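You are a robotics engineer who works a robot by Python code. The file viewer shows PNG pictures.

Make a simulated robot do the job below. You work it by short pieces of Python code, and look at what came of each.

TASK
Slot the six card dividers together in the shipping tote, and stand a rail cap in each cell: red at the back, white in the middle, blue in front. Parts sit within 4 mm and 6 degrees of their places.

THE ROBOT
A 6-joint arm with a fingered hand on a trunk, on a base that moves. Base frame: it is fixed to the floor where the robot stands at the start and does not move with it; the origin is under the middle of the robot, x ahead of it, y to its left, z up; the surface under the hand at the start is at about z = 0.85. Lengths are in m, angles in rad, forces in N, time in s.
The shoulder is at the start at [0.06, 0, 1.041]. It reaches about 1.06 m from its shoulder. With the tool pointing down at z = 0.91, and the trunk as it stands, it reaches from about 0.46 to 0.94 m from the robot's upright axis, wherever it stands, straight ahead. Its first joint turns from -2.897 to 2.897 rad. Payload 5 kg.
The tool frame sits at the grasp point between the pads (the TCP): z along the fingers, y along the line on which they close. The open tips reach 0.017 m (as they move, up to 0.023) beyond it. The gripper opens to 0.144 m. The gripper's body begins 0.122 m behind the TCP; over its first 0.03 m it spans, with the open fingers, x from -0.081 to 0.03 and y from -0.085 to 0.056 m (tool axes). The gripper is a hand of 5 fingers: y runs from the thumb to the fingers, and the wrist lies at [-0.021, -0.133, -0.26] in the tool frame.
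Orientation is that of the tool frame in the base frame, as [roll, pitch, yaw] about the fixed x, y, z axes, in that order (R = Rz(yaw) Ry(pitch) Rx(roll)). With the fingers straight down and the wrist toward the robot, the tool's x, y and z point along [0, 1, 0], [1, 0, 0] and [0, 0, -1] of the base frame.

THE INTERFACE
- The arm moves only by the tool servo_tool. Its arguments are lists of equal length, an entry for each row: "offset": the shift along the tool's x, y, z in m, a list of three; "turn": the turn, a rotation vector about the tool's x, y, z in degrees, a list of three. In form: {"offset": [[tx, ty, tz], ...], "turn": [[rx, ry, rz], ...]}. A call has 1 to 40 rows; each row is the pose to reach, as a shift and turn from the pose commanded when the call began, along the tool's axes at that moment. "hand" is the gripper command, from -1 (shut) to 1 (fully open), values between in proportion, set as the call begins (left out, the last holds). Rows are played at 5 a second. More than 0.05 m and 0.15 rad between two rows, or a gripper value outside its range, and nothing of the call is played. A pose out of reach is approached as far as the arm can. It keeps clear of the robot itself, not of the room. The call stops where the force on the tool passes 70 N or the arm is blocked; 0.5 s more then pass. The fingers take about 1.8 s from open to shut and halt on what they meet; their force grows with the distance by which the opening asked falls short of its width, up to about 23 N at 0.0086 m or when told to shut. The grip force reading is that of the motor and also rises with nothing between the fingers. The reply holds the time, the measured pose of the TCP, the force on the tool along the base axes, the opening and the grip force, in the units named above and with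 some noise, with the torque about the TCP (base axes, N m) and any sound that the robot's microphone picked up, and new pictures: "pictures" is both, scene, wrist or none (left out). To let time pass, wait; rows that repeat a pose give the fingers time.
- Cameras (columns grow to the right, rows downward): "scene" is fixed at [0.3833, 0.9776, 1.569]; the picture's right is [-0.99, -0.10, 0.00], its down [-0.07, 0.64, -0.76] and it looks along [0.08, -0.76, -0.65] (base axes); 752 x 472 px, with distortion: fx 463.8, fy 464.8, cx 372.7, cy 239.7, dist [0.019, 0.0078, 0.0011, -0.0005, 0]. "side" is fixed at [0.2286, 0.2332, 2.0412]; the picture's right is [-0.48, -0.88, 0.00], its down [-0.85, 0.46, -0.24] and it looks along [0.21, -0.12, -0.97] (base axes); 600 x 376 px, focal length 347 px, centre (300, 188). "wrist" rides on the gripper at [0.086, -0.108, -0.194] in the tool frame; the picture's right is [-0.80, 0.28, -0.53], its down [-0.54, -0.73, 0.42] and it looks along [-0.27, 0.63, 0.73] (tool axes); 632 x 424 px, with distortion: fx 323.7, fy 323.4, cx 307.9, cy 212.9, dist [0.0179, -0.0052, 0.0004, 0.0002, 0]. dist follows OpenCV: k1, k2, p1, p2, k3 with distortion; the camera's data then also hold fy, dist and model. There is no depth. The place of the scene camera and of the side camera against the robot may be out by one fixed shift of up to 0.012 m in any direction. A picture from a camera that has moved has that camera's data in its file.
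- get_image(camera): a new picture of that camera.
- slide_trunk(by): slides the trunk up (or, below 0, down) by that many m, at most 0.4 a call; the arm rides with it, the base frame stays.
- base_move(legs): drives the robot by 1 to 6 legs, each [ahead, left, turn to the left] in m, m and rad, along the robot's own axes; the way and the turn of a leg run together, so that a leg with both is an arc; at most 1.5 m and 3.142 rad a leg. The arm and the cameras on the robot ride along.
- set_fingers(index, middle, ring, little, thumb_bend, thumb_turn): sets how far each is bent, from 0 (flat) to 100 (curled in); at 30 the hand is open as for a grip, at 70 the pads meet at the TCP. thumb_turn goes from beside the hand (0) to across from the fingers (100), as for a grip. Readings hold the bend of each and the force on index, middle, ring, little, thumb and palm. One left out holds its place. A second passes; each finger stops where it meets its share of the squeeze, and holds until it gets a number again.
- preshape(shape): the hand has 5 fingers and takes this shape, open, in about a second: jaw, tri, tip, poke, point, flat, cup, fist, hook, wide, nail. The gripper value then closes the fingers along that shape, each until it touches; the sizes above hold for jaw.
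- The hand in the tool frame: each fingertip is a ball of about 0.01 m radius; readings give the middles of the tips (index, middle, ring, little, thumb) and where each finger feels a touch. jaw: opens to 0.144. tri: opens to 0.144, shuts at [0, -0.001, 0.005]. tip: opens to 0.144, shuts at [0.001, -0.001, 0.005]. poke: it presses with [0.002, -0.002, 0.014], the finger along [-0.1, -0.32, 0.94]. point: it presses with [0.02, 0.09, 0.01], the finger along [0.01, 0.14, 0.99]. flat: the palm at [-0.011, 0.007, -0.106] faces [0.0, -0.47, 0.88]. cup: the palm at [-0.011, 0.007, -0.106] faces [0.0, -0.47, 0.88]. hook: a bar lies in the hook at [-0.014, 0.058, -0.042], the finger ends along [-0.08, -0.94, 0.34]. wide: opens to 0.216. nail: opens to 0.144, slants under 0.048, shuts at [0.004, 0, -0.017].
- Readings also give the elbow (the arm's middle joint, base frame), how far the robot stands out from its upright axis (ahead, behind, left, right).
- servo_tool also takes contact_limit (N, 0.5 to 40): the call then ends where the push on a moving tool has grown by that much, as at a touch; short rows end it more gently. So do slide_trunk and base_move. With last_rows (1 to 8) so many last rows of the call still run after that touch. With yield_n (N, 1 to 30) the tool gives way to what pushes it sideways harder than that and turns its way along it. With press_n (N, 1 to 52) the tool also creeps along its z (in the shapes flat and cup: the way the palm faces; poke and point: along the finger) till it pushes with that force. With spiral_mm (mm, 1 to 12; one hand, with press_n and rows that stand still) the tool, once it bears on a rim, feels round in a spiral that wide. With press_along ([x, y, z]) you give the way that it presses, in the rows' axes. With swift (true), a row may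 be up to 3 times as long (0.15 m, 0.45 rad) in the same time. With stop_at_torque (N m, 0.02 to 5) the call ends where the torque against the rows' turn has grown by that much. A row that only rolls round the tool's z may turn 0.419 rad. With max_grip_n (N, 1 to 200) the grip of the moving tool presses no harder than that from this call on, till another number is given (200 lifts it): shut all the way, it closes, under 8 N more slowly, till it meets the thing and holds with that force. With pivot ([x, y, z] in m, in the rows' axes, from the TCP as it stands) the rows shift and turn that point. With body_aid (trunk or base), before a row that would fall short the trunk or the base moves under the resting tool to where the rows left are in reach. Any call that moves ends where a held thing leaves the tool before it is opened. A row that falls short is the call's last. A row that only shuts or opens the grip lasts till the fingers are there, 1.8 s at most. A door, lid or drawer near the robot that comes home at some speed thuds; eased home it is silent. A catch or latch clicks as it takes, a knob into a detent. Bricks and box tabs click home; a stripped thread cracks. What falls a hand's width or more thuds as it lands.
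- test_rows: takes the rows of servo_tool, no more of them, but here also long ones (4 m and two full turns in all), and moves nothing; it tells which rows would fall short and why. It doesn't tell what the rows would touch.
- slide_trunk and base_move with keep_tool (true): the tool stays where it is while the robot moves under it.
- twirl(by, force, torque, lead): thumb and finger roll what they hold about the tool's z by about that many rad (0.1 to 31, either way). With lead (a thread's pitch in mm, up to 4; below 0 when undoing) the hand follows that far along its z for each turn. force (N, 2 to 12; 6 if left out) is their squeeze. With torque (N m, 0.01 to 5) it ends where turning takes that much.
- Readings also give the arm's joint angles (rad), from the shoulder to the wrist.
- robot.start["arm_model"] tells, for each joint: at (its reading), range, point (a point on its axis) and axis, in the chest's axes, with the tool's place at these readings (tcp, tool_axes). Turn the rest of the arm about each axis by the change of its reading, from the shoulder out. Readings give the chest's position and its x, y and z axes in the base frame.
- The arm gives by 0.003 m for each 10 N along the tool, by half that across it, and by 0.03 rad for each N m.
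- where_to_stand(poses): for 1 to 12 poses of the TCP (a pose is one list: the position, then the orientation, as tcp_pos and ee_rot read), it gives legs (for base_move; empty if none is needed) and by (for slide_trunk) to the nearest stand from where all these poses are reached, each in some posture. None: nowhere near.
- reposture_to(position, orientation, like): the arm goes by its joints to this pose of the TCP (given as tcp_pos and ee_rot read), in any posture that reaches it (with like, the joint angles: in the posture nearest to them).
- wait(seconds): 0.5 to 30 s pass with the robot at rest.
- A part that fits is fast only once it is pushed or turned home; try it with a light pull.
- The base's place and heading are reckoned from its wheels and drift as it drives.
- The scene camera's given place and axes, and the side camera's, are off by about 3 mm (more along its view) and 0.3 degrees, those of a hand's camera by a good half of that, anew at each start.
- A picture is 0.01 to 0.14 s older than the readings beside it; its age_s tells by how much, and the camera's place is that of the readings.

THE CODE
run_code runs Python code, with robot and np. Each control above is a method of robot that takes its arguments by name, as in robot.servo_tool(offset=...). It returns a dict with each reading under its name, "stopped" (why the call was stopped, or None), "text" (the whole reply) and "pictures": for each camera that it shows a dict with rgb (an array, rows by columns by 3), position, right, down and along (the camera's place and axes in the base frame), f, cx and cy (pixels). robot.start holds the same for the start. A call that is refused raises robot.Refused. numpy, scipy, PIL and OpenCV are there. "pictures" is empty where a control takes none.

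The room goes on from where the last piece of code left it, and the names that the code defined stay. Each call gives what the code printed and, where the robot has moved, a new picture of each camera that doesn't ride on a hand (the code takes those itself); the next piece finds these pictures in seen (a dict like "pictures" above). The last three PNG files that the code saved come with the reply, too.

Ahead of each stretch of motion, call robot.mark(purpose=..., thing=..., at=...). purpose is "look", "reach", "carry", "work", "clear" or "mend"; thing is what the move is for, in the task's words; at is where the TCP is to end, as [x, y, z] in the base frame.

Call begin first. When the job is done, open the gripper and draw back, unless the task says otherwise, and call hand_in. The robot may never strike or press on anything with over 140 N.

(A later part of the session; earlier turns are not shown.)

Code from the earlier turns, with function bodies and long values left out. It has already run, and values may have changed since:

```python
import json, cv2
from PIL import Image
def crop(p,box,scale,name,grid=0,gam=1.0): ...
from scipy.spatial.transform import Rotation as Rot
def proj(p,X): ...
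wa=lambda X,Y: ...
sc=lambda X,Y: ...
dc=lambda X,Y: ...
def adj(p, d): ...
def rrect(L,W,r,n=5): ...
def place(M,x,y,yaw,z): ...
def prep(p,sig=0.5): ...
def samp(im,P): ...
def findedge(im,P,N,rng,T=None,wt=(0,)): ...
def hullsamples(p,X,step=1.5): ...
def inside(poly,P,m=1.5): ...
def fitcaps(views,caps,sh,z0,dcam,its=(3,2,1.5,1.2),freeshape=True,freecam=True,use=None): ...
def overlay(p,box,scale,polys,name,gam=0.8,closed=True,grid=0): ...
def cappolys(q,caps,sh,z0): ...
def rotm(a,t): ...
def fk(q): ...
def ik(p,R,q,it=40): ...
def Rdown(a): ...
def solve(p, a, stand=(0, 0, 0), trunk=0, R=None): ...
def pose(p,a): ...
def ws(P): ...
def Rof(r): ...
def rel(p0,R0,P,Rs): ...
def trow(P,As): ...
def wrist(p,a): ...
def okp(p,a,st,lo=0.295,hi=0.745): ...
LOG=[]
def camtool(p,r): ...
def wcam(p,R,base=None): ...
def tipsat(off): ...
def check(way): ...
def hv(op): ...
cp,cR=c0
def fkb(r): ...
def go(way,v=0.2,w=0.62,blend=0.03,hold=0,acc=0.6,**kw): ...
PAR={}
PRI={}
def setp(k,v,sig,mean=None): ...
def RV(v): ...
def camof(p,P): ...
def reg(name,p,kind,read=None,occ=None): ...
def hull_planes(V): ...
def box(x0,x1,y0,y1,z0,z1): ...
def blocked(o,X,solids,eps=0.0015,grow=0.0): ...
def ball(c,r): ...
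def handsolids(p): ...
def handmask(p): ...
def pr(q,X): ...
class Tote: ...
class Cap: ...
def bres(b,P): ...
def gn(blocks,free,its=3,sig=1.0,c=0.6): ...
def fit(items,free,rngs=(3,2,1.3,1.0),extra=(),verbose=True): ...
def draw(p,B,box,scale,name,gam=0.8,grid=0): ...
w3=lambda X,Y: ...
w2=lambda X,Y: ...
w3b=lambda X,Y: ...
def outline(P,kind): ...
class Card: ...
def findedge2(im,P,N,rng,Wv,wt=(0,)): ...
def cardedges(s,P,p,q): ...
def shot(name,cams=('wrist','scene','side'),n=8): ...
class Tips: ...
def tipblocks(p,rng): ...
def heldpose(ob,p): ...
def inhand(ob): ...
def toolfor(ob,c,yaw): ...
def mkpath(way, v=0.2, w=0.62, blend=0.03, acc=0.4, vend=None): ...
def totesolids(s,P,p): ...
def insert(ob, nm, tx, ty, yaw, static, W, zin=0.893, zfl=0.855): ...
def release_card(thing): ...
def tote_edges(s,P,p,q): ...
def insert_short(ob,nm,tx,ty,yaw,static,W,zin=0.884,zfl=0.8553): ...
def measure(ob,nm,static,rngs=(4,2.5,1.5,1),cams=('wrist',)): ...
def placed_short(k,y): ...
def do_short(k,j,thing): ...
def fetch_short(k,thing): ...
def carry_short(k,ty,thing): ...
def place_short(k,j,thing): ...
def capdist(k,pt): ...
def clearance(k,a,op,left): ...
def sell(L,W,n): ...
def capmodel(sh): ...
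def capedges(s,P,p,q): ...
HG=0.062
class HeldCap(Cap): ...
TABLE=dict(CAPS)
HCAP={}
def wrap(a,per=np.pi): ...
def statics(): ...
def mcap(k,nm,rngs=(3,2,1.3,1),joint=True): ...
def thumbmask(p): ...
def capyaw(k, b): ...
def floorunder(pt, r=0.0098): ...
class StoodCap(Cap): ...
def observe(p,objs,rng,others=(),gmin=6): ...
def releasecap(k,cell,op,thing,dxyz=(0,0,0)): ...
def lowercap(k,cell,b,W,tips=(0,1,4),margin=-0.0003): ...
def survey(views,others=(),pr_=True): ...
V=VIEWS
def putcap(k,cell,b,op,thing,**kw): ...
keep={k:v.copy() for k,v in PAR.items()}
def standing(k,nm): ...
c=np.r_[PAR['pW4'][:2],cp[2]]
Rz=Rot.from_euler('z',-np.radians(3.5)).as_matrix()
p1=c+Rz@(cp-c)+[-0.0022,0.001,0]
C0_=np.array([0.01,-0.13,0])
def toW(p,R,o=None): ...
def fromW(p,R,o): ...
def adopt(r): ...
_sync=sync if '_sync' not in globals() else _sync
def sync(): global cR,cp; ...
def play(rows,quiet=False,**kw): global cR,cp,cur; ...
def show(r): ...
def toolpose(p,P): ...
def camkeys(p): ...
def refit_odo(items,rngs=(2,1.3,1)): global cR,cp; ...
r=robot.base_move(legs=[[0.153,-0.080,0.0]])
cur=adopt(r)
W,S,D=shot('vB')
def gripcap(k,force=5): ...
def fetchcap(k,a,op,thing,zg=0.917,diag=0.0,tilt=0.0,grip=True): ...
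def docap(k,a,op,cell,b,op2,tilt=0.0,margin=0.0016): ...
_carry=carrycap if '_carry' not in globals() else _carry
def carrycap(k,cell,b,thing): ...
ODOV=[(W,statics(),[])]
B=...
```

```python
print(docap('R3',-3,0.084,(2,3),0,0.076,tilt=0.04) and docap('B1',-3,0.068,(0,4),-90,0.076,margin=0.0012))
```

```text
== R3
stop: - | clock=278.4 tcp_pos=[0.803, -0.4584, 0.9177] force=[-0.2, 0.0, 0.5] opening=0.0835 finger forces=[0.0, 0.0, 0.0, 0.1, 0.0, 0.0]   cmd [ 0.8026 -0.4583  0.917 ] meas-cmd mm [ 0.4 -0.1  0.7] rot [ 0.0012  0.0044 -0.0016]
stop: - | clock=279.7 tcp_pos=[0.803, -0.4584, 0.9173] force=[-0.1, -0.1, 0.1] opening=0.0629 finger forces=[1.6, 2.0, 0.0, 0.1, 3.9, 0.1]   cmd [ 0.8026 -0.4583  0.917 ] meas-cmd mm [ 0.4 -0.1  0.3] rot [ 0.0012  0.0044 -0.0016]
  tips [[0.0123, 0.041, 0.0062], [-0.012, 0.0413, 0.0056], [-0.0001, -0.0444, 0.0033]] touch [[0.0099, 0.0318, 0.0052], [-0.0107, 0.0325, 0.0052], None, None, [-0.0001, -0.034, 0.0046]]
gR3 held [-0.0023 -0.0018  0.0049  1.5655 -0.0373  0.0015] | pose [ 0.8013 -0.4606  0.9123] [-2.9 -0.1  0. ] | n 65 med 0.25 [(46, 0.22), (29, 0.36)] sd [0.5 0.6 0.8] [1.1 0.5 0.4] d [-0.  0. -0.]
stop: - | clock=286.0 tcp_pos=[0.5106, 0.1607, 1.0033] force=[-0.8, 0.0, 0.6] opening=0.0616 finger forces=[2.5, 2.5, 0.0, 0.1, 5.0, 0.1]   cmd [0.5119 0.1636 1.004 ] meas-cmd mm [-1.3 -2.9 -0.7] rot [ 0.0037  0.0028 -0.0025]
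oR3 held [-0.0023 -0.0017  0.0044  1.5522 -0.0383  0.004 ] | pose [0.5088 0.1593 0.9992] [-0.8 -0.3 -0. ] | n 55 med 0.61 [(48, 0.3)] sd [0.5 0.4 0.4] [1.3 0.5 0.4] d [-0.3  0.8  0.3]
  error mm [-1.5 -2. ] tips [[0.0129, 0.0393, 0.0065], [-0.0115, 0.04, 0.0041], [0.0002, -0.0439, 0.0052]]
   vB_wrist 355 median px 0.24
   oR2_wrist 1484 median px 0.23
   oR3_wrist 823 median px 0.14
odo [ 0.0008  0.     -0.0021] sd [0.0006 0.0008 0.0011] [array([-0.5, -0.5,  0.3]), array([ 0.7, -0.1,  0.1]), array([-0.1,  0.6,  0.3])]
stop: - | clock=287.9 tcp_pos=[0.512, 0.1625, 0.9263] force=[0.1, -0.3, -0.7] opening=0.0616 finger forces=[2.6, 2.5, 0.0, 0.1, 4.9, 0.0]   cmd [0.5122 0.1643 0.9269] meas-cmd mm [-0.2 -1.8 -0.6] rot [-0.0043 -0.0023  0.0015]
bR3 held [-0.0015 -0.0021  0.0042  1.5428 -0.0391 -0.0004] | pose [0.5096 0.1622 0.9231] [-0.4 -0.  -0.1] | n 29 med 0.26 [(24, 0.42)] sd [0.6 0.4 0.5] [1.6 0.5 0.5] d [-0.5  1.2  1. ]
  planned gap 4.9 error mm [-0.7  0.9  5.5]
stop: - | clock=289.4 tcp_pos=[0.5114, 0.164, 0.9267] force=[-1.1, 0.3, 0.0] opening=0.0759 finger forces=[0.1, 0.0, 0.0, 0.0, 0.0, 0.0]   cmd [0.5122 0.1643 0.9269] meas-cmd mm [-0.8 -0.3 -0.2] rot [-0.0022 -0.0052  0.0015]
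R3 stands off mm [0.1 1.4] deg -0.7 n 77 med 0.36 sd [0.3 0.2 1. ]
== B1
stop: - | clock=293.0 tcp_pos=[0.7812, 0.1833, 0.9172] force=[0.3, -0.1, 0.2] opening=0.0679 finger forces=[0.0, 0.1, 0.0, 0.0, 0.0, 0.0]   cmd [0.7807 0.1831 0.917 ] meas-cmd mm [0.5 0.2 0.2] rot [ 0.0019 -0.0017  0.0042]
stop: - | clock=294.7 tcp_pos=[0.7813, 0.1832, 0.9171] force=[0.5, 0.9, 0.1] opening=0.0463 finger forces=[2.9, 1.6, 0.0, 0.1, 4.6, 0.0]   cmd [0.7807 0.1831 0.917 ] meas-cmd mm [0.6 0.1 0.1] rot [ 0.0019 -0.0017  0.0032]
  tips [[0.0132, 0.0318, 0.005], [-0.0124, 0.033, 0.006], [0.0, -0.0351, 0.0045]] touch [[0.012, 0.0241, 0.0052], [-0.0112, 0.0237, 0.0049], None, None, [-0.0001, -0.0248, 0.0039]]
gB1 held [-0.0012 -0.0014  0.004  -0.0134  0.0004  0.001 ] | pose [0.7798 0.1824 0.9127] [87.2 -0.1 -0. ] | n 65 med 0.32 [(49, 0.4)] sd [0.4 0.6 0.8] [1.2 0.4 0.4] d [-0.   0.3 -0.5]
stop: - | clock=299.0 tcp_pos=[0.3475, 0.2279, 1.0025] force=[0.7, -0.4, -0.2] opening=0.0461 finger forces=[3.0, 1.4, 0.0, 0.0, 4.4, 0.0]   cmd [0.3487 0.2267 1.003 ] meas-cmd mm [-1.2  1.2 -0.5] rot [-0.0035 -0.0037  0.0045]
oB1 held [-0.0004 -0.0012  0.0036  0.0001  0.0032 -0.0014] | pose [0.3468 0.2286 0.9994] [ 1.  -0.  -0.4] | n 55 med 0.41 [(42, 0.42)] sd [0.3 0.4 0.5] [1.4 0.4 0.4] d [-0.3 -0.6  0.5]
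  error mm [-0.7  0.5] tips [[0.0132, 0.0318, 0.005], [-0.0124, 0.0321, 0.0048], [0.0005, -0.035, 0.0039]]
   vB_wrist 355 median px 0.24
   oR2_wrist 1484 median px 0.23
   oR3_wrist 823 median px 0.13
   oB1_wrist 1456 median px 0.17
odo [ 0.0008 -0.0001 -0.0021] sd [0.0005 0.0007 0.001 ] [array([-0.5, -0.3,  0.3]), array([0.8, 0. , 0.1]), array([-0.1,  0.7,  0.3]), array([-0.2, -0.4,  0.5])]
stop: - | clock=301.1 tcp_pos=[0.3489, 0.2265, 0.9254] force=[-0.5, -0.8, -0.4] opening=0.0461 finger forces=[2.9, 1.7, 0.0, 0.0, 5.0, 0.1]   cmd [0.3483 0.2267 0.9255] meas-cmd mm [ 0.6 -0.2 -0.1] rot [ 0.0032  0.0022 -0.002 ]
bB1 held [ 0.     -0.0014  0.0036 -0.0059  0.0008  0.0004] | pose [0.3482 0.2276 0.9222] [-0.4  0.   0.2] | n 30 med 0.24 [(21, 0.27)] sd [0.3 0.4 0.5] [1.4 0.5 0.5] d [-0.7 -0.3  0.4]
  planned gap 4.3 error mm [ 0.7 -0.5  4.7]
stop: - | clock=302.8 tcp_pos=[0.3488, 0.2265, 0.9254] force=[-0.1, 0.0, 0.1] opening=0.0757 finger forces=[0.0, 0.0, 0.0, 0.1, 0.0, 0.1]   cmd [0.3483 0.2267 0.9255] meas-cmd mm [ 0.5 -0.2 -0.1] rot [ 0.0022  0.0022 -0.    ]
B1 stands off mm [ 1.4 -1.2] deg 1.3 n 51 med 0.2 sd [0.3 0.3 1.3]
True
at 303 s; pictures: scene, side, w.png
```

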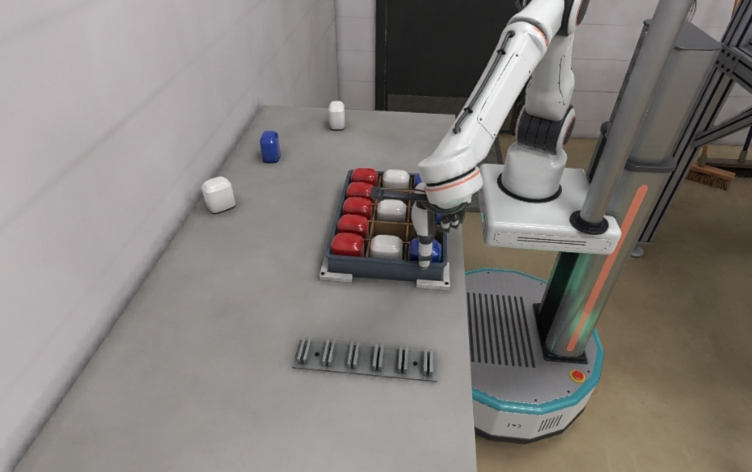

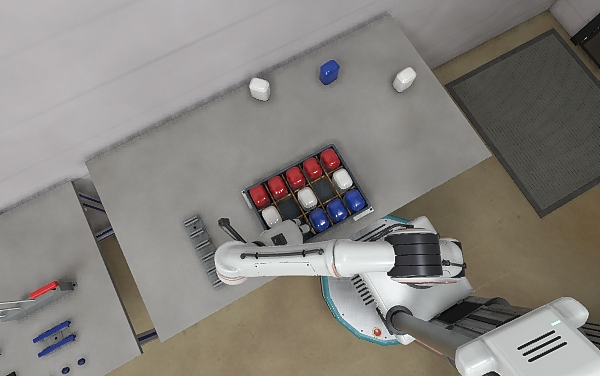

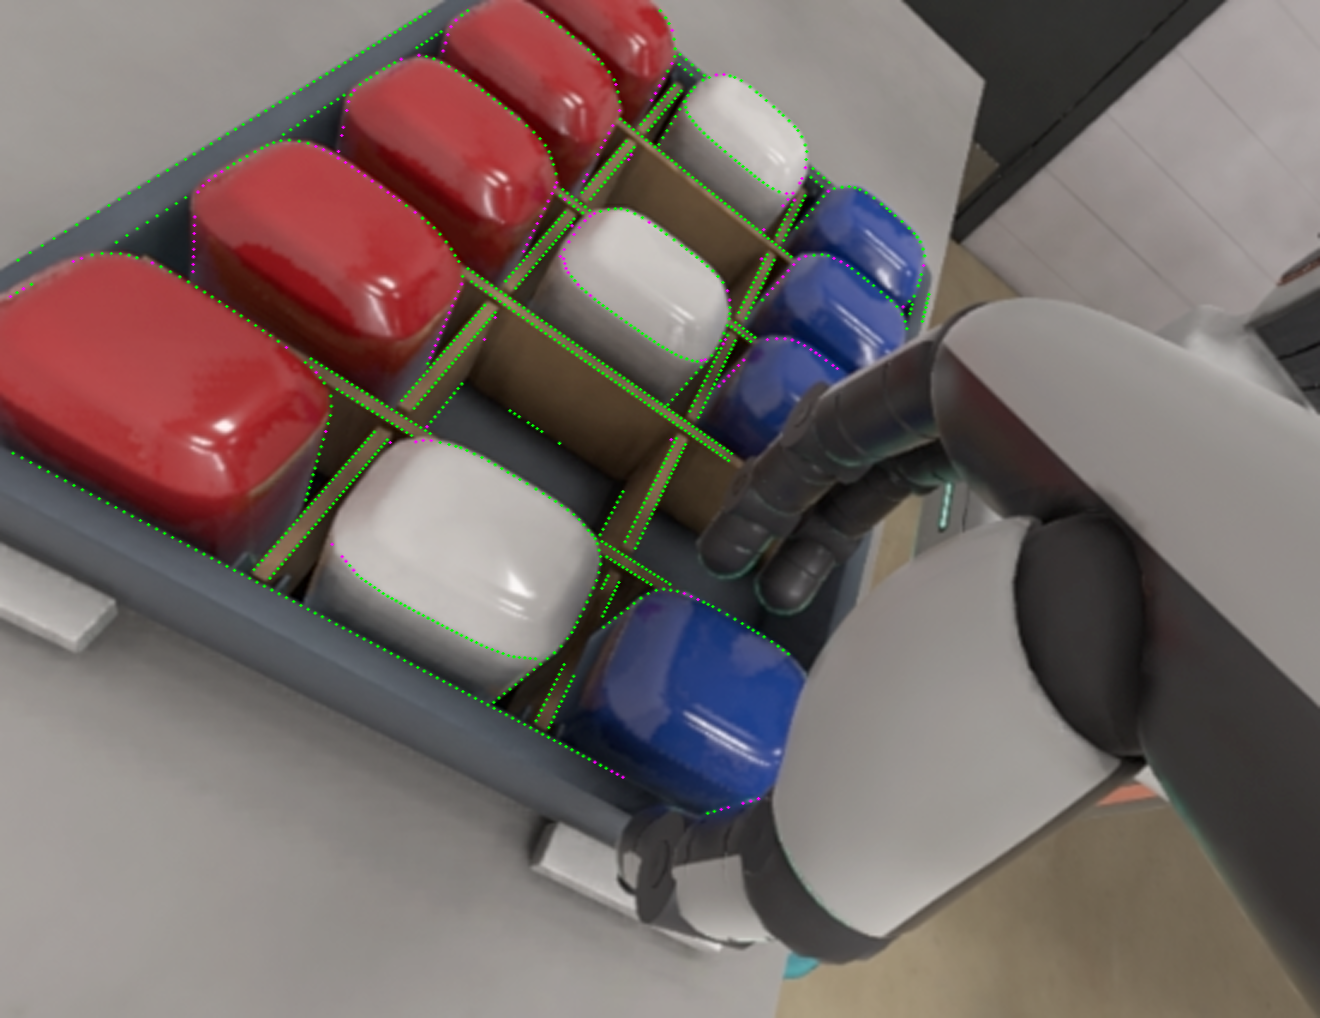

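```python
print(docap('B2',-82,0.084,(0,3),0,0.084,margin=0.0012))
# room for a fingertip in an enclosed cell, by the direction of the pinch
L_,W_,n_=PAR['capS'][:3]; n_*=100; t=np.linspace(0,2*np.pi,2001); c,s=np.cos(t),np.sin(t); rr=(np.abs(c)**n_+np.abs(s)**n_)**(-1/n_); OUT=np.c_[L_/2*rr*c,W_/2*rr*s]
def dist2(p,off=(0,0)): d=np.linalg.norm(OUT+off-p,axis=1); i=d.argmin(); return d[i],OUT[i]
for th in (25,30,33,36,39,42,45,50):
    u=np.array([np.cos(np.radians(th)),np.sin(np.radians(th))]); r=0.05
    for _ in range(20): r-=dist2(r*u)[0]-0.0093
    q=dist2(r*u)[1]; nrm=r*u-q; out=[]
    for ex in (0,0.004): out.append([round(1000*(dist2((r+ex)*u,o)[0]-0.0102),1) for o in ((0.0814,0),(0,0.0668),(0.0814,0.0668))])
    print(th,'ball at',(r*u*1000).round(1),'opening',round(2*r-0.02,4),'normal',round(np.degrees(np.arctan2(nrm[1],nrm[0])),1),'room shut/open',np.array(out).tolist())
```

```text
== B2
stop: - | clock=309.1 tcp_pos=[0.8113, -0.2143, 0.9163] force=[0.1, 0.1, 0.1] opening=0.0833 finger forces=[0.1, 0.0, 0.1, 0.0, 0.0, 0.0]   cmd [ 0.8108 -0.2143  0.917 ] meas-cmd mm [ 0.5 -0.  -0.7] rot [ 0.0003  0.0021 -0.0027]
stop: - | clock=310.4 tcp_pos=[0.8112, -0.2143, 0.9156] force=[0.1, 0.4, -0.4] opening=0.0632 finger forces=[2.3, 1.5, 0.0, 0.1, 3.6, 0.0]   cmd [ 0.8108 -0.2143  0.917 ] meas-cmd mm [ 0.4 -0.  -1.4] rot [ 0.0003  0.0021 -0.0027]
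  tips [[0.0119, 0.0408, 0.0064], [-0.0121, 0.0401, 0.005], [-0.0005, -0.0443, 0.0037]] touch [[0.0122, 0.0318, 0.0057], [-0.0109, 0.0318, 0.0056], None, None, [0.0005, -0.0354, 0.0035]]
gB2 held [ 0.0011 -0.0014  0.0048 -1.545   0.0019 -0.0013] | pose [ 0.812  -0.2127  0.9108] [-80.6   0.1  -0.2] | n 67 med 0.43 [(49, 0.37)] sd [0.4 0.6 0.8] [1.1 0.4 0.4] d [ 0. -0. -0.]
stop: - | clock=315.9 tcp_pos=[0.3482, 0.1592, 1.0035] force=[-0.5, -1.0, -0.4] opening=0.0621 finger forces=[2.7, 1.8, 0.0, 0.1, 4.6, 0.1]   cmd [0.3489 0.1602 1.0038] meas-cmd mm [-0.7 -1.  -0.3] rot [ 0.0017  0.0024 -0.0001]
oB2 held [ 0.0011 -0.0019  0.0028 -1.5633 -0.003   0.0001] | pose [0.3467 0.1612 1.0011] [-1.1 -0.2  0.2] | n 54 med 0.42 [(52, 0.42)] sd [0.5 0.4 0.4] [1.1 0.5 0.5] d [0.4 0.8 0.4]
  error mm [-0.8 -0.1] tips [[0.0119, 0.0408, 0.0064], [-0.0126, 0.0401, 0.0049], [-0.0003, -0.0438, 0.0051]]
   oR2_wrist 1484 median px 0.23
   oR3_wrist 823 median px 0.14
   oB1_wrist 1454 median px 0.17
   oB2_wrist 742 median px 0.18
odo [ 0.001   0.0001 -0.0019] sd [0.0006 0.0007 0.001 ] [array([ 0.5, -0.3,  0.1]), array([-0.3,  0.4,  0.3]), array([-0.4, -0.7,  0.5]), array([0.2, 0.5, 0.4])]
stop: - | clock=317.8 tcp_pos=[0.3501, 0.1609, 0.9257] force=[-0.6, 0.4, -0.8] opening=0.0621 finger forces=[2.7, 1.7, 0.0, 0.0, 4.5, 0.0]   cmd [0.3496 0.1603 0.9266] meas-cmd mm [ 0.5  0.6 -0.9] rot [-0.0019 -0.0024 -0.0041]
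bB2 held [ 0.0024 -0.0022  0.0026 -1.5617  0.0003 -0.0006] | pose [0.3482 0.1628 0.9242] [-0.1  0.   0. ] | n 33 med 0.21 [(35, 0.23)] sd [0.4 0.4 0.4] [1.1 0.5 0.5] d [ 0.3 -0.5  1.1]
  planned gap 6.2 error mm [0.7 1.5 6.6]
stop: - | clock=319.5 tcp_pos=[0.3501, 0.1609, 0.9262] force=[-0.2, 0.0, -0.4] opening=0.0851 finger forces=[0.0, 0.1, 0.0, 0.0, 0.0, 0.0]   cmd [0.3496 0.1603 0.9266] meas-cmd mm [ 0.5  0.6 -0.4] rot [ 0.0001 -0.0046 -0.0042]
B2 stands off mm [ 1.3 -0.4] deg 1.6 n 88 med 0.29 sd [0.3 0.2 0.9]
True
25 ball at [40.5 18.9] opening 0.0693 normal 20.9 room shut/open [[-0.5, 19.5, 19.7], [-3.1, 19.9, 16.5]]
30 ball at [38.8 22.4] opening 0.0695 normal 31.1 room shut/open [[2.5, 15.6, 17.6], [0.5, 15.7, 14.1]]
33 ball at [37.4 24.3] opening 0.0693 normal 37.4 room shut/open [[4.6, 13.2, 16.8], [2.9, 13.2, 13.1]]
36 ball at [35.9 26.1] opening 0.0688 normal 44.3 room shut/open [[6.8, 11.0, 16.3], [5.4, 10.6, 12.5]]
39 ball at [34.2 27.7] opening 0.068 normal 50.2 room shut/open [[9.1, 8.8, 16.3], [8.0, 8.1, 12.3]]
42 ball at [32.3 29.1] opening 0.0669 normal 56.6 room shut/open [[11.4, 6.7, 16.7], [10.5, 5.7, 12.7]]
45 ball at [30.3 30.3] opening 0.0656 normal 62.0 room shut/open [[13.8, 4.8, 17.4], [13.1, 3.5, 13.4]]
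50 ball at [26.7 31.8] opening 0.0631 normal 70.9 room shut/open [[17.6, 2.1, 19.3], [17.2, 0.1, 15.5]]
at 320 s; pictures: scene, side, w.png
```

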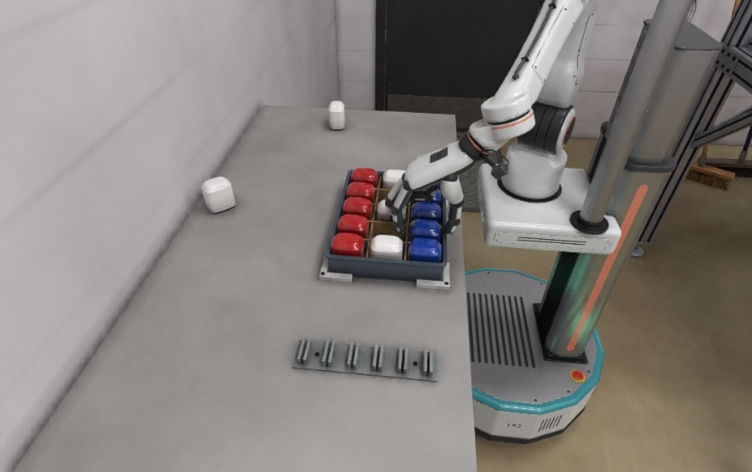

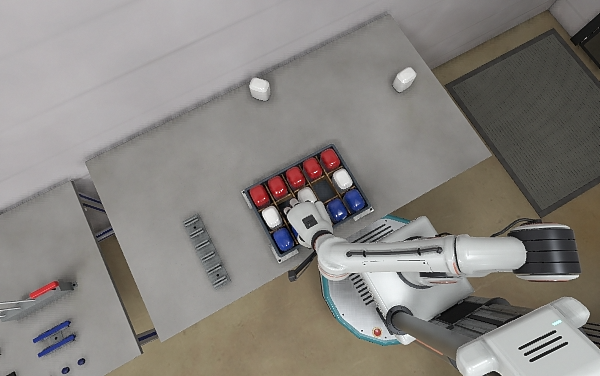

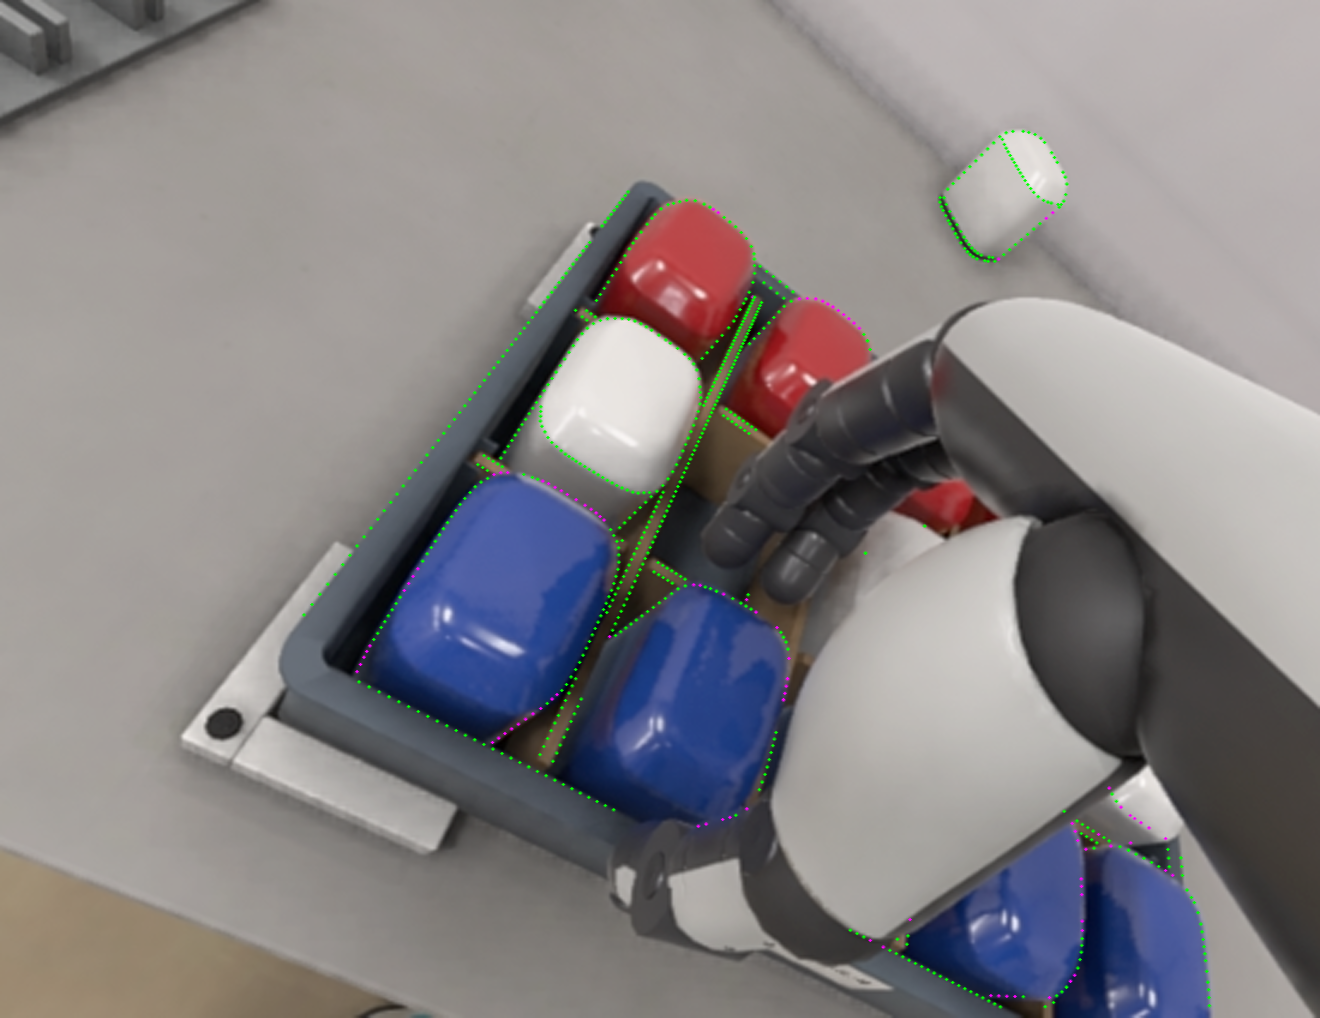

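```python
def gridov(p,bx,sc_,name,tx):
    c=crop(p,bx,sc_,None,0,0.7); q=camof(p,PAR); t,R=toolpose(p['mate'],PAR)
    for y in (0.04,0.05,0.06,0.07,0.08,0.09):
        U=pr(q,t+np.array([[tx,y,0.02],[tx,y,-0.13]])@R.T); Vv=((U-np.array(bx[:2])+0.5)*sc_).astype(int)
        cv2.line(c,tuple(Vv[0].tolist()),tuple(Vv[1].tolist()),(0,255,0),1,cv2.LINE_AA); cv2.putText(c,str(int(y*100)),tuple((Vv[0]+[-4,14]).tolist()),0,0.5,(255,255,0),1)
    return c
Image.fromarray(np.hstack([gridov(V['bR2_scene'],(315,125,385,205),9,None,0.012),gridov(V['rR2_scene'],(315,125,385,205),9,None,0.012)])).save('a.png')
# wall lines drawn at table height and on the floor
def wallov(p,bx,sc_,xs,z,ys):
    c=crop(p,bx,sc_,None,0,0.8); q=camof(p,PAR)
    for x in xs:
        U=pr(q,np.array([[x,y,z] for y in np.linspace(*ys,12)])); Vv=((U-np.array(bx[:2])+0.5)*sc_).astype(np.int32)
        for u in Vv: cv2.circle(c,tuple(u.tolist()),2,(0,255,0),-1)
        cv2.putText(c,str(x),tuple(Vv[2+2*list(xs).index(x)].tolist()),0,0.45,(255,255,0),1)
    return c
Image.fromarray(wallov(V['gB1_wrist'],(130,0,430,230),4,(0.94,0.95,0.96,0.97),0.851,(0.1,0.6))).save('b.png')
Image.fromarray(wallov(V['rB2_side'],(370,0,600,110),5,(0.94,0.96,0.98,1.0),0.0,(-1.1,-2.2))).save('c.png')
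```

```text
at 320 s; pictures: a.png, b.png, c.png
```

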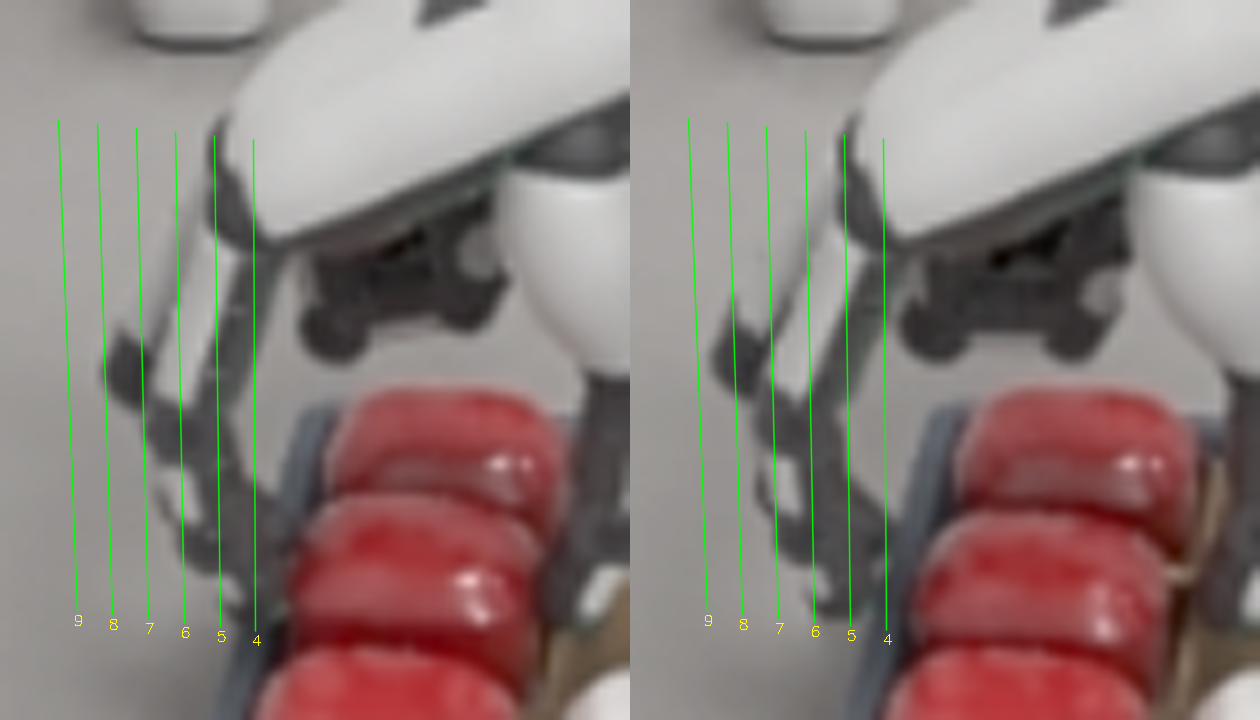

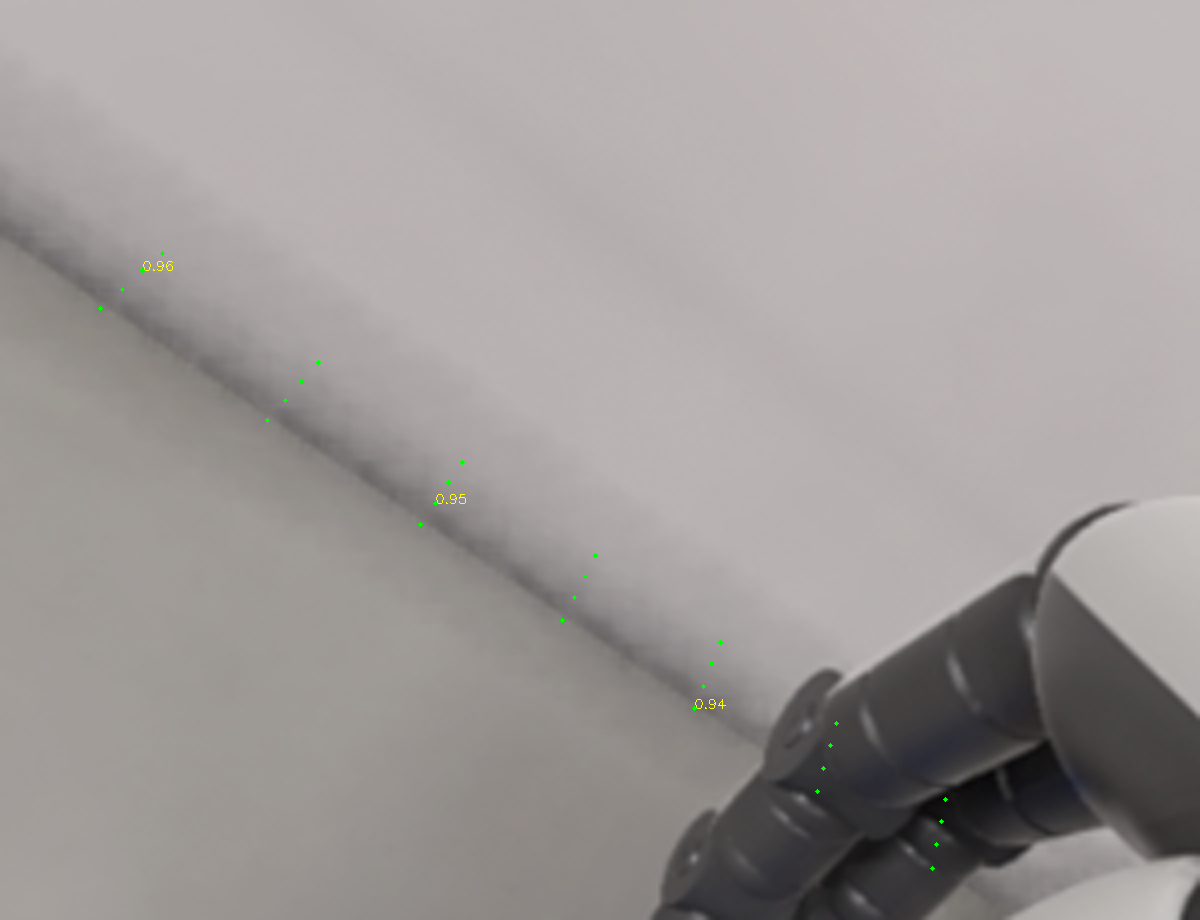

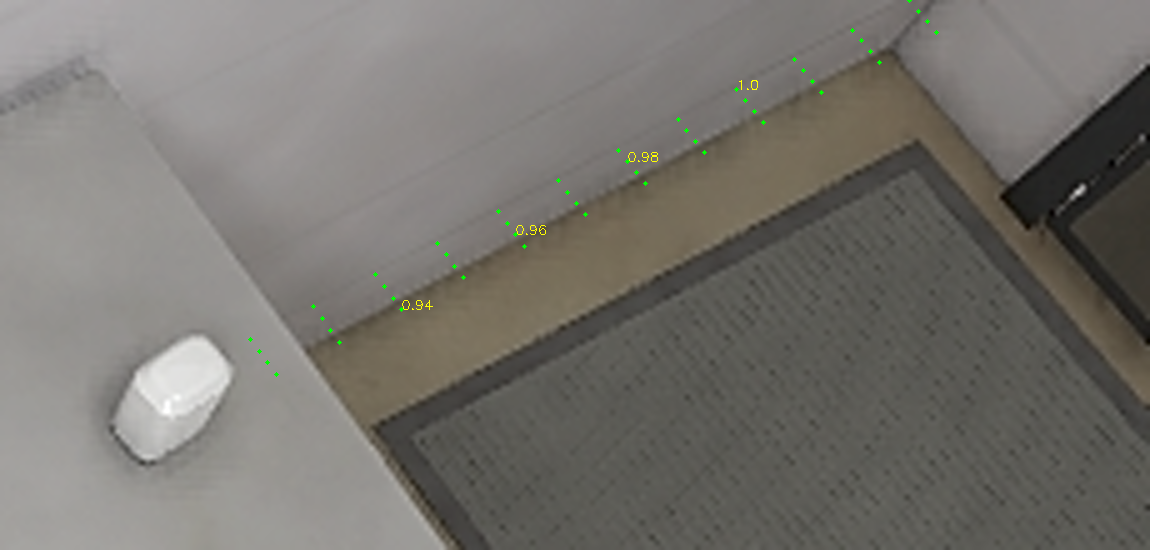

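```python
from scipy.ndimage import gaussian_filter1d
import matplotlib; matplotlib.use('Agg'); import matplotlib.pyplot as plt
zs=np.arange(0.87,1.3,0.001); fig,ax=plt.subplots(figsize=(12,7))
for n,(nm,ys) in enumerate([('rB2_scene',(-0.2,0.3)),('rB2_side',(-0.4,0.5)),('gB1_wrist',(0.0,0.25)),('gR1_wrist',(-0.15,0.1)),('v4_wrist',(0.2,0.5)),('v1_wrist',(-0.6,-0.3)),('gB3_wrist',(-0.4,-0.15))]):
    p=V[nm]; q=camof(p,PAR); Y=np.linspace(*ys,150); X=np.array([[0.952,y,z] for z in zs for y in Y]); U=pr(q,X); g=samp(prep(p),U).mean(1).reshape(len(zs),-1)
    H_,W_=p['rgb'].shape[:2]; ok=(U[:,0]>1)&(U[:,0]<W_-2)&(U[:,1]>1)&(U[:,1]<H_-2)
    if p['kind']=='wrist': Ui=np.clip(U.round().astype(int),0,[W_-1,H_-1]); ok&=~cv2.dilate(handmask(p).astype(np.uint8),np.ones((15,15)))[Ui[:,1],Ui[:,0]].astype(bool)
    g=g-gaussian_filter1d(g,10,axis=0); g[~ok.reshape(g.shape)]=np.nan; pf=np.nanmedian(g,1); ax.plot(zs,np.clip(pf,-4,4)+5*n,label=nm+' cam x %.2f z %.2f'%(q['position'][0],q['position'][2]))
ax.legend(fontsize=8); ax.grid(); ax.set_xticks(np.arange(0.88,1.3,0.02)); fig.savefig('a.png',dpi=100)
```

```text
Traceback (most recent call last):
  File "code63", line 3, in <module>
    import matplotlib; matplotlib.use('Agg'); import matplotlib.pyplot as plt
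    ^^^^^^^^^^^^^^^^^
ModuleNotFoundError: No module named 'matplotlib'
at 320 s; pictures: none, as the robot has not moved
```

```python
from scipy.ndimage import gaussian_filter1d
zs=np.arange(0.87,1.3,0.001); img=np.full((820,1320,3),255,np.uint8)
for z in np.arange(0.88,1.3,0.02): X=int((z-0.87)*3000)+10; cv2.line(img,(X,0),(X,800),(220,220,220),1); cv2.putText(img,'%.2f'%z,(X-15,815),0,0.4,(0,0,0),1)
for n,(nm,ys) in enumerate([('rB2_scene',(-0.2,0.3)),('rB2_side',(-0.4,0.5)),('gB1_wrist',(0.0,0.25)),('gR1_wrist',(-0.15,0.1)),('v4_wrist',(0.2,0.5)),('v1_wrist',(-0.6,-0.3)),('gB3_wrist',(-0.4,-0.15))]):
    p=V[nm]; q=camof(p,PAR); Y=np.linspace(*ys,150); X=np.array([[0.952,y,z] for z in zs for y in Y]); U=pr(q,X); g=samp(prep(p),U).mean(1).reshape(len(zs),-1)
    H_,W_=p['rgb'].shape[:2]; ok=(U[:,0]>1)&(U[:,0]<W_-2)&(U[:,1]>1)&(U[:,1]<H_-2)
    if p['kind']=='wrist': Ui=np.clip(U.round().astype(int),0,[W_-1,H_-1]); ok&=~cv2.dilate(handmask(p).astype(np.uint8),np.ones((15,15)))[Ui[:,1],Ui[:,0]].astype(bool)
    g=g-gaussian_filter1d(g,10,axis=0); g[~ok.reshape(g.shape)]=np.nan; pf=np.nan_to_num(np.nanmedian(g,1))
    cv2.polylines(img,[np.c_[(zs-0.87)*3000+10,60+110*n-20*np.clip(pf,-3,3)].astype(np.int32)],False,(200,0,0),1,cv2.LINE_AA); cv2.putText(img,nm+' cam x %.2f z %.2f'%(q['position'][0],q['position'][2]),(900,25+110*n),0,0.5,(0,0,0),1)
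Image.fromarray(img).save('a.png')
```

```text
at 320 s; pictures: a.png
```

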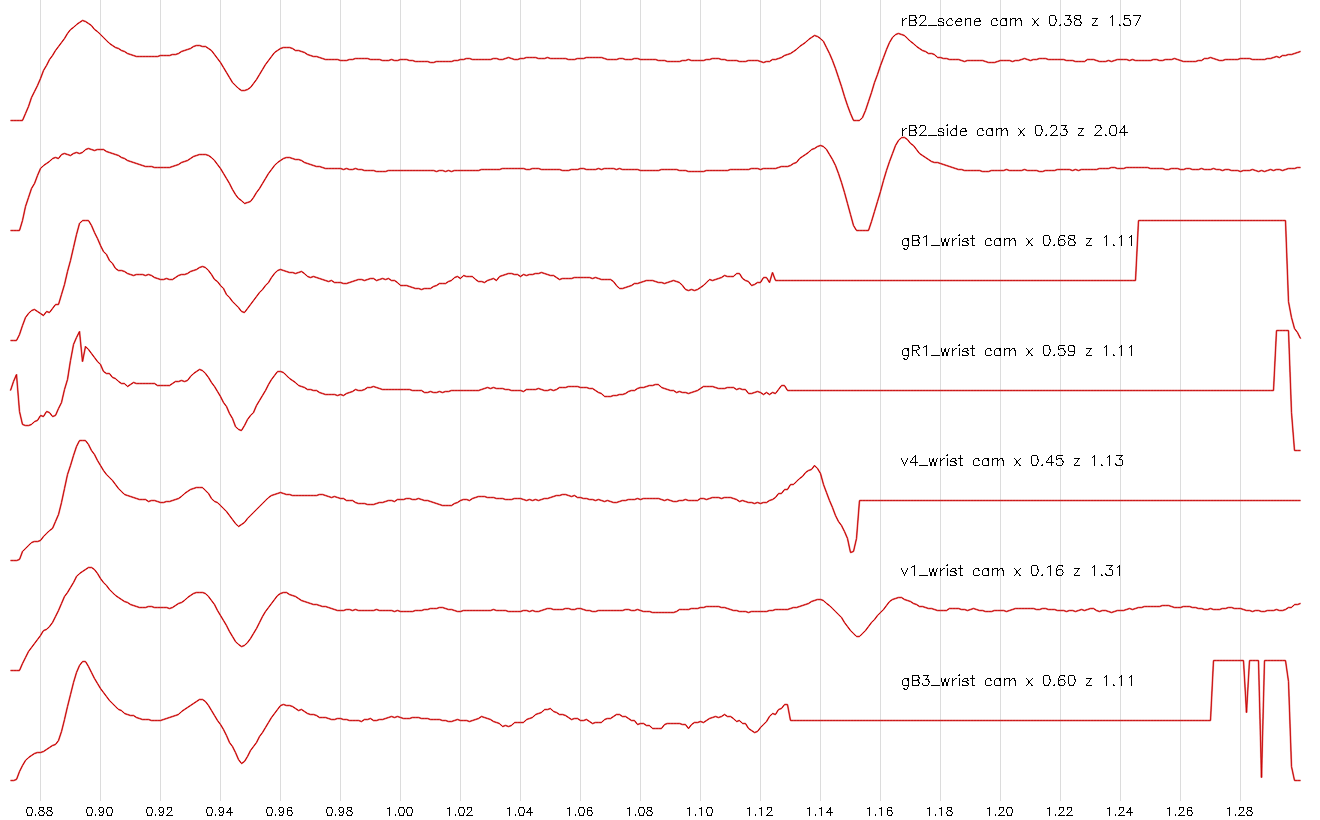

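```python
def handmask(p):
    r=p['read']; T=np.array(r['fingertips']); q=wcam(np.zeros(3),np.eye(3)); U=proj(q,T); m=thumbmask(p).astype(np.uint8)
    def cap(a,b,ra,rb):
        ang=np.linspace(0,6.283,20)[:,None]; c=np.c_[np.cos(ang),np.sin(ang)]
        cv2.fillConvexPoly(m,cv2.convexHull(np.vstack([np.array(a)+ra*c,np.array(b)+rb*c]).astype(np.int32)),1)
    w=np.clip((T[0][1]-0.016)/0.065,-0.2,1); mid=np.array([330,199])*(1-w)+np.array([352,176])*w
    cap(U[0],mid,18,27); cap(mid,(395,165),27,32); cap((355,215),(410,190),22,25)
    if T[1][2]>-0.04: cap(U[1],(355,215),17,22)
    return m>0
go([(cp+[0,0,0.02],cR,0.08),(cp+[0.004,-0.004,0.06],cR,0.13)],acc=0.3,quiet=True)
robot.mark(purpose='reach',thing='white rail cap',at=[float(PAR['W3'][0]),float(PAR['W3'][1]),0.917])
cur=adopt(robot.preshape(shape='tip')); LOG.append(cur); print(cur['fingertips'],cur['opening'])
ok=fetchcap('W3',-46,0.086,'white rail cap',diag=36.5,grip=False); print(ok,cur['fingertips'])
W,S,D=shot('pW3'); W['between']='W3'; ob=TABLE['W3']
PRI['W3']=(PAR['W3'].copy(),np.array([.001,.001,.03]))
B,sd=fit([(W,statics()),(S,[ob],statics()),(D,[ob],statics())],['W3','d_'+W['name']],(3,2,1.3,1)); t,R=toolpose(W,PAR)
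print('cap in tool',R.T@(np.r_[PAR['W3'][:2],0.9165]-t),'pinch angle',np.degrees(np.arctan2(R[1,1],R[0,1])-PAR['W3'][2]))
draw(W,B,(130,100,480,400),3.6,'w.png')
B2=survey([S,D],pr_=True); PAR['tote']=keep['tote'].copy()
```

```text
[[-0.0002, 0.0814, 0.0036], [-0.0134, -0.0057, -0.0611], [-0.0349, -0.0091, -0.0791], [-0.0516, -0.0124, -0.0874], [-0.0001, -0.0822, 0.0027]] 0.1421
stop: - | clock=327.6 tcp_pos=[0.6508, -0.4435, 0.9179] force=[0.0, 1.0, 1.0] opening=0.086 finger forces=[0.0, 0.1, 0.1, 0.0, 0.0, 0.1]   cmd [ 0.6513 -0.442   0.917 ] meas-cmd mm [-0.5 -1.5  0.9] rot [ 0.0046 -0.0025  0.0031]
True [[0.0001, 0.0519, 0.0059], [-0.0133, -0.0046, -0.0666], [-0.0346, -0.0102, -0.0779], [-0.0516, -0.0124, -0.0874], [0.0003, -0.054, 0.0038]]
   pW3_wrist 137 median px 0.12
   pW3_scene 29 median px 0.19
   pW3_side 16 median px 0.37
cap in tool [0.0009 0.     0.0008] pinch angle 37.09515226811591
tote [ 0.4291  0.0942 -0.0004] L1[0.4696 0.095 ] L2[0.3883 0.0951] S1[ 0.4286 -0.0058] S2[0.4286 0.0616] S3[0.4286 0.1288] S4[0.429  0.1952]
   R1 (2, 4) [1.9 1. ] deg -1.4 sd [0.5 0.6 2. ]
   W2 (1, 4) [-0.3 -2.1] deg 1.5 sd [0.5 0.6 2. ]
   B3 (0, 2) [0.2 0.4] deg 0.5 sd [0.5 0.8 2.2]
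   B4 (0, 1) [-0.3  1.2] deg 0.1 sd [0.6 0.8 2.4]
   B5 (0, 0) [-0.1  0.5] deg 1.1 sd [0.6 0.8 2.3]
   R5 (2, 0) [-1.3 -0. ] deg 0.6 sd [0.6 0.8 2.3]
   R4 (2, 2) [-0.8 -0.3] deg 0.6 sd [0.5 0.7 2.1]
   W5 (1, 2) [-0.5 -0.6] deg 1.3 sd [0.5 0.7 2.1]
   W4 (1, 0) [-1.7 -1.1] deg 0.9 sd [0.5 0.8 2.9]
   R2 (2, 1) [-0.3  1.2] deg -0.6 sd [0.6 0.9 2.8]
   R3 (2, 3) [-0.3  1. ] deg -1.2 sd [0.5 0.7 2.7]
   B1 (0, 4) [-0.4 -0.6] deg 0.6 sd [0.5 0.6 2.4]
   B2 (0, 3) [0.7 0.4] deg -1.0 sd [0.6 0.7 2.6]
at 328 s; pictures: scene, side, w.png
```

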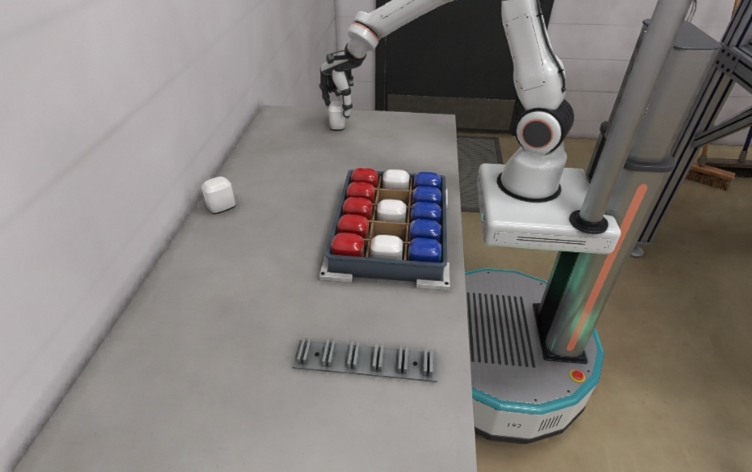

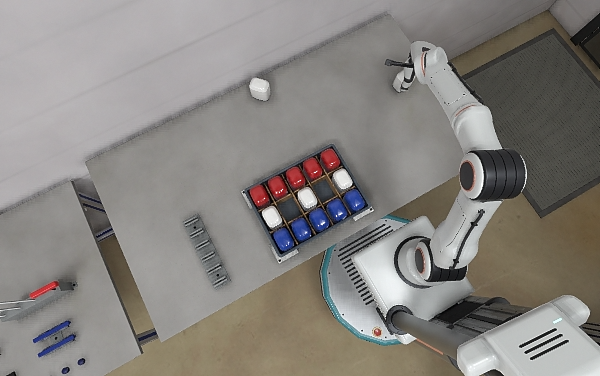

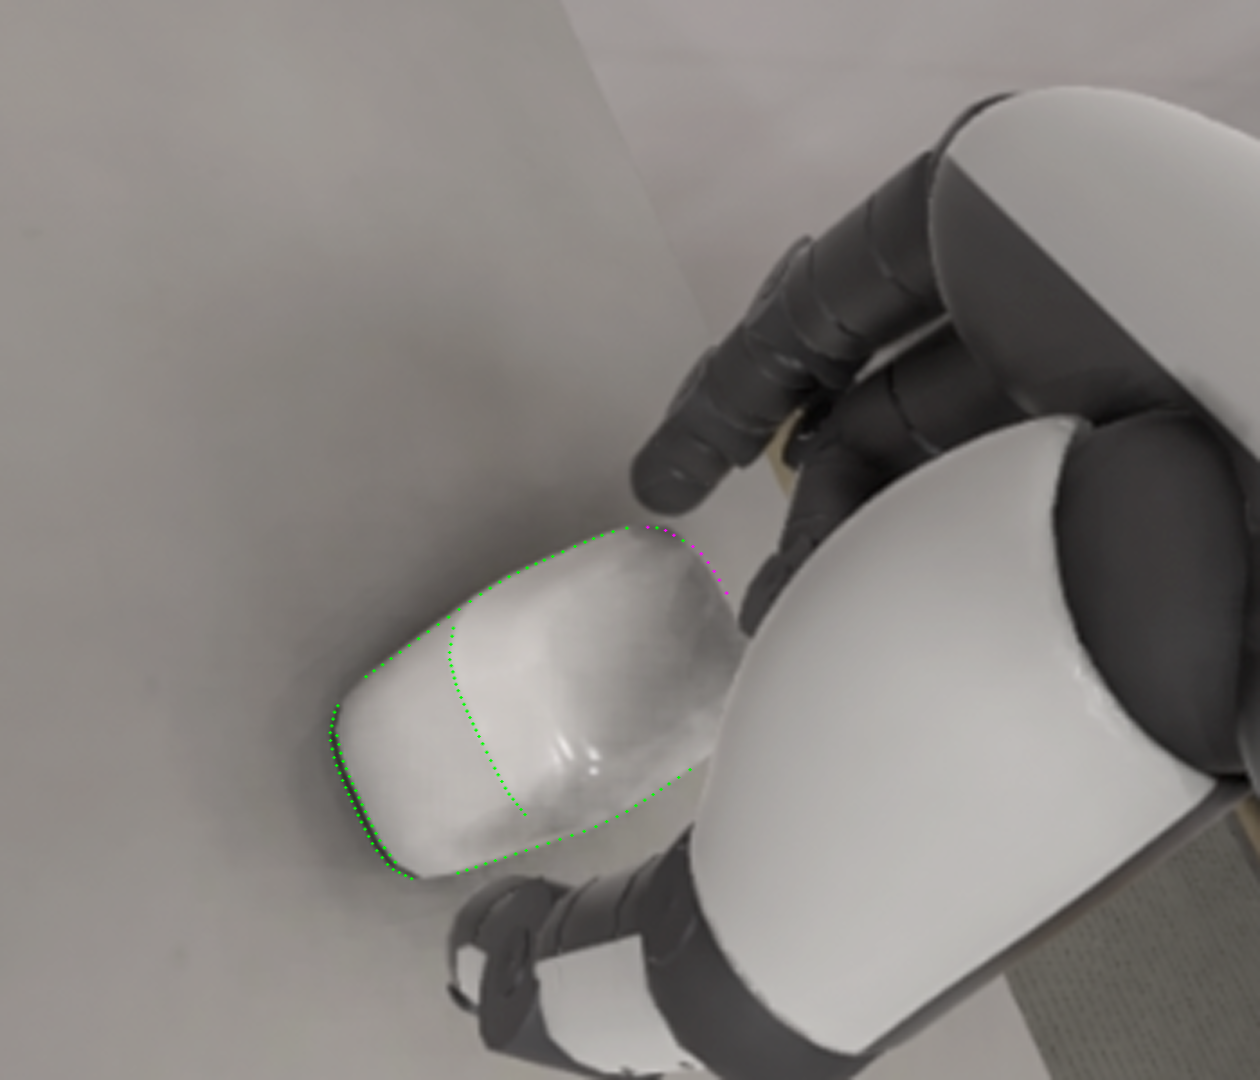

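```python
o=gripcap('W3',5); PRI['hW3'][0][2]=toolpose(o[0],PAR)[0][2]-PAR['z0'][0]-HG; PRI['hW3'][1][2]=0.0005; PRI['hW3'][1][3:]=[0.1,0.03,0.03]
print(np.degrees(PAR['hW3'][3:]),np.degrees(PAR['W3'][2]))
draw(o[0],o[3],(130,100,480,400),3.6,'w.png')
```

```text
stop: - | clock=328.9 tcp_pos=[0.6509, -0.4435, 0.9177] force=[-0.1, -0.1, -0.2] opening=0.0664 finger forces=[3.6, 0.0, 0.0, 0.0, 3.5, 0.1]   cmd [ 0.6513 -0.442   0.917 ] meas-cmd mm [-0.4 -1.5  0.7] rot [ 0.0061 -0.0011  0.0031]
  tips [[0.0003, 0.0415, 0.0047], [-0.0129, -0.006, -0.0703], [-0.0002, -0.0459, 0.0043]] touch [[-0.0005, 0.0339, 0.006], None, None, None, [0.0001, -0.036, 0.0033]]
gW3 held [ 0.0004 -0.0015  0.0045  0.9161 -0.0003  0.001 ] | pose [ 0.6502 -0.4421  0.9132] [-83.7  -0.4  -0. ] | n 87 med 0.12 [(30, 0.29), (18, 0.29)] sd [0.3 0.4 0.7] [0.6 0.4 0.3] d [0. 0. 0.]
[52.4885 -0.0184  0.0571] -83.30996821375479
at 329 s; pictures: scene, side, w.png
```

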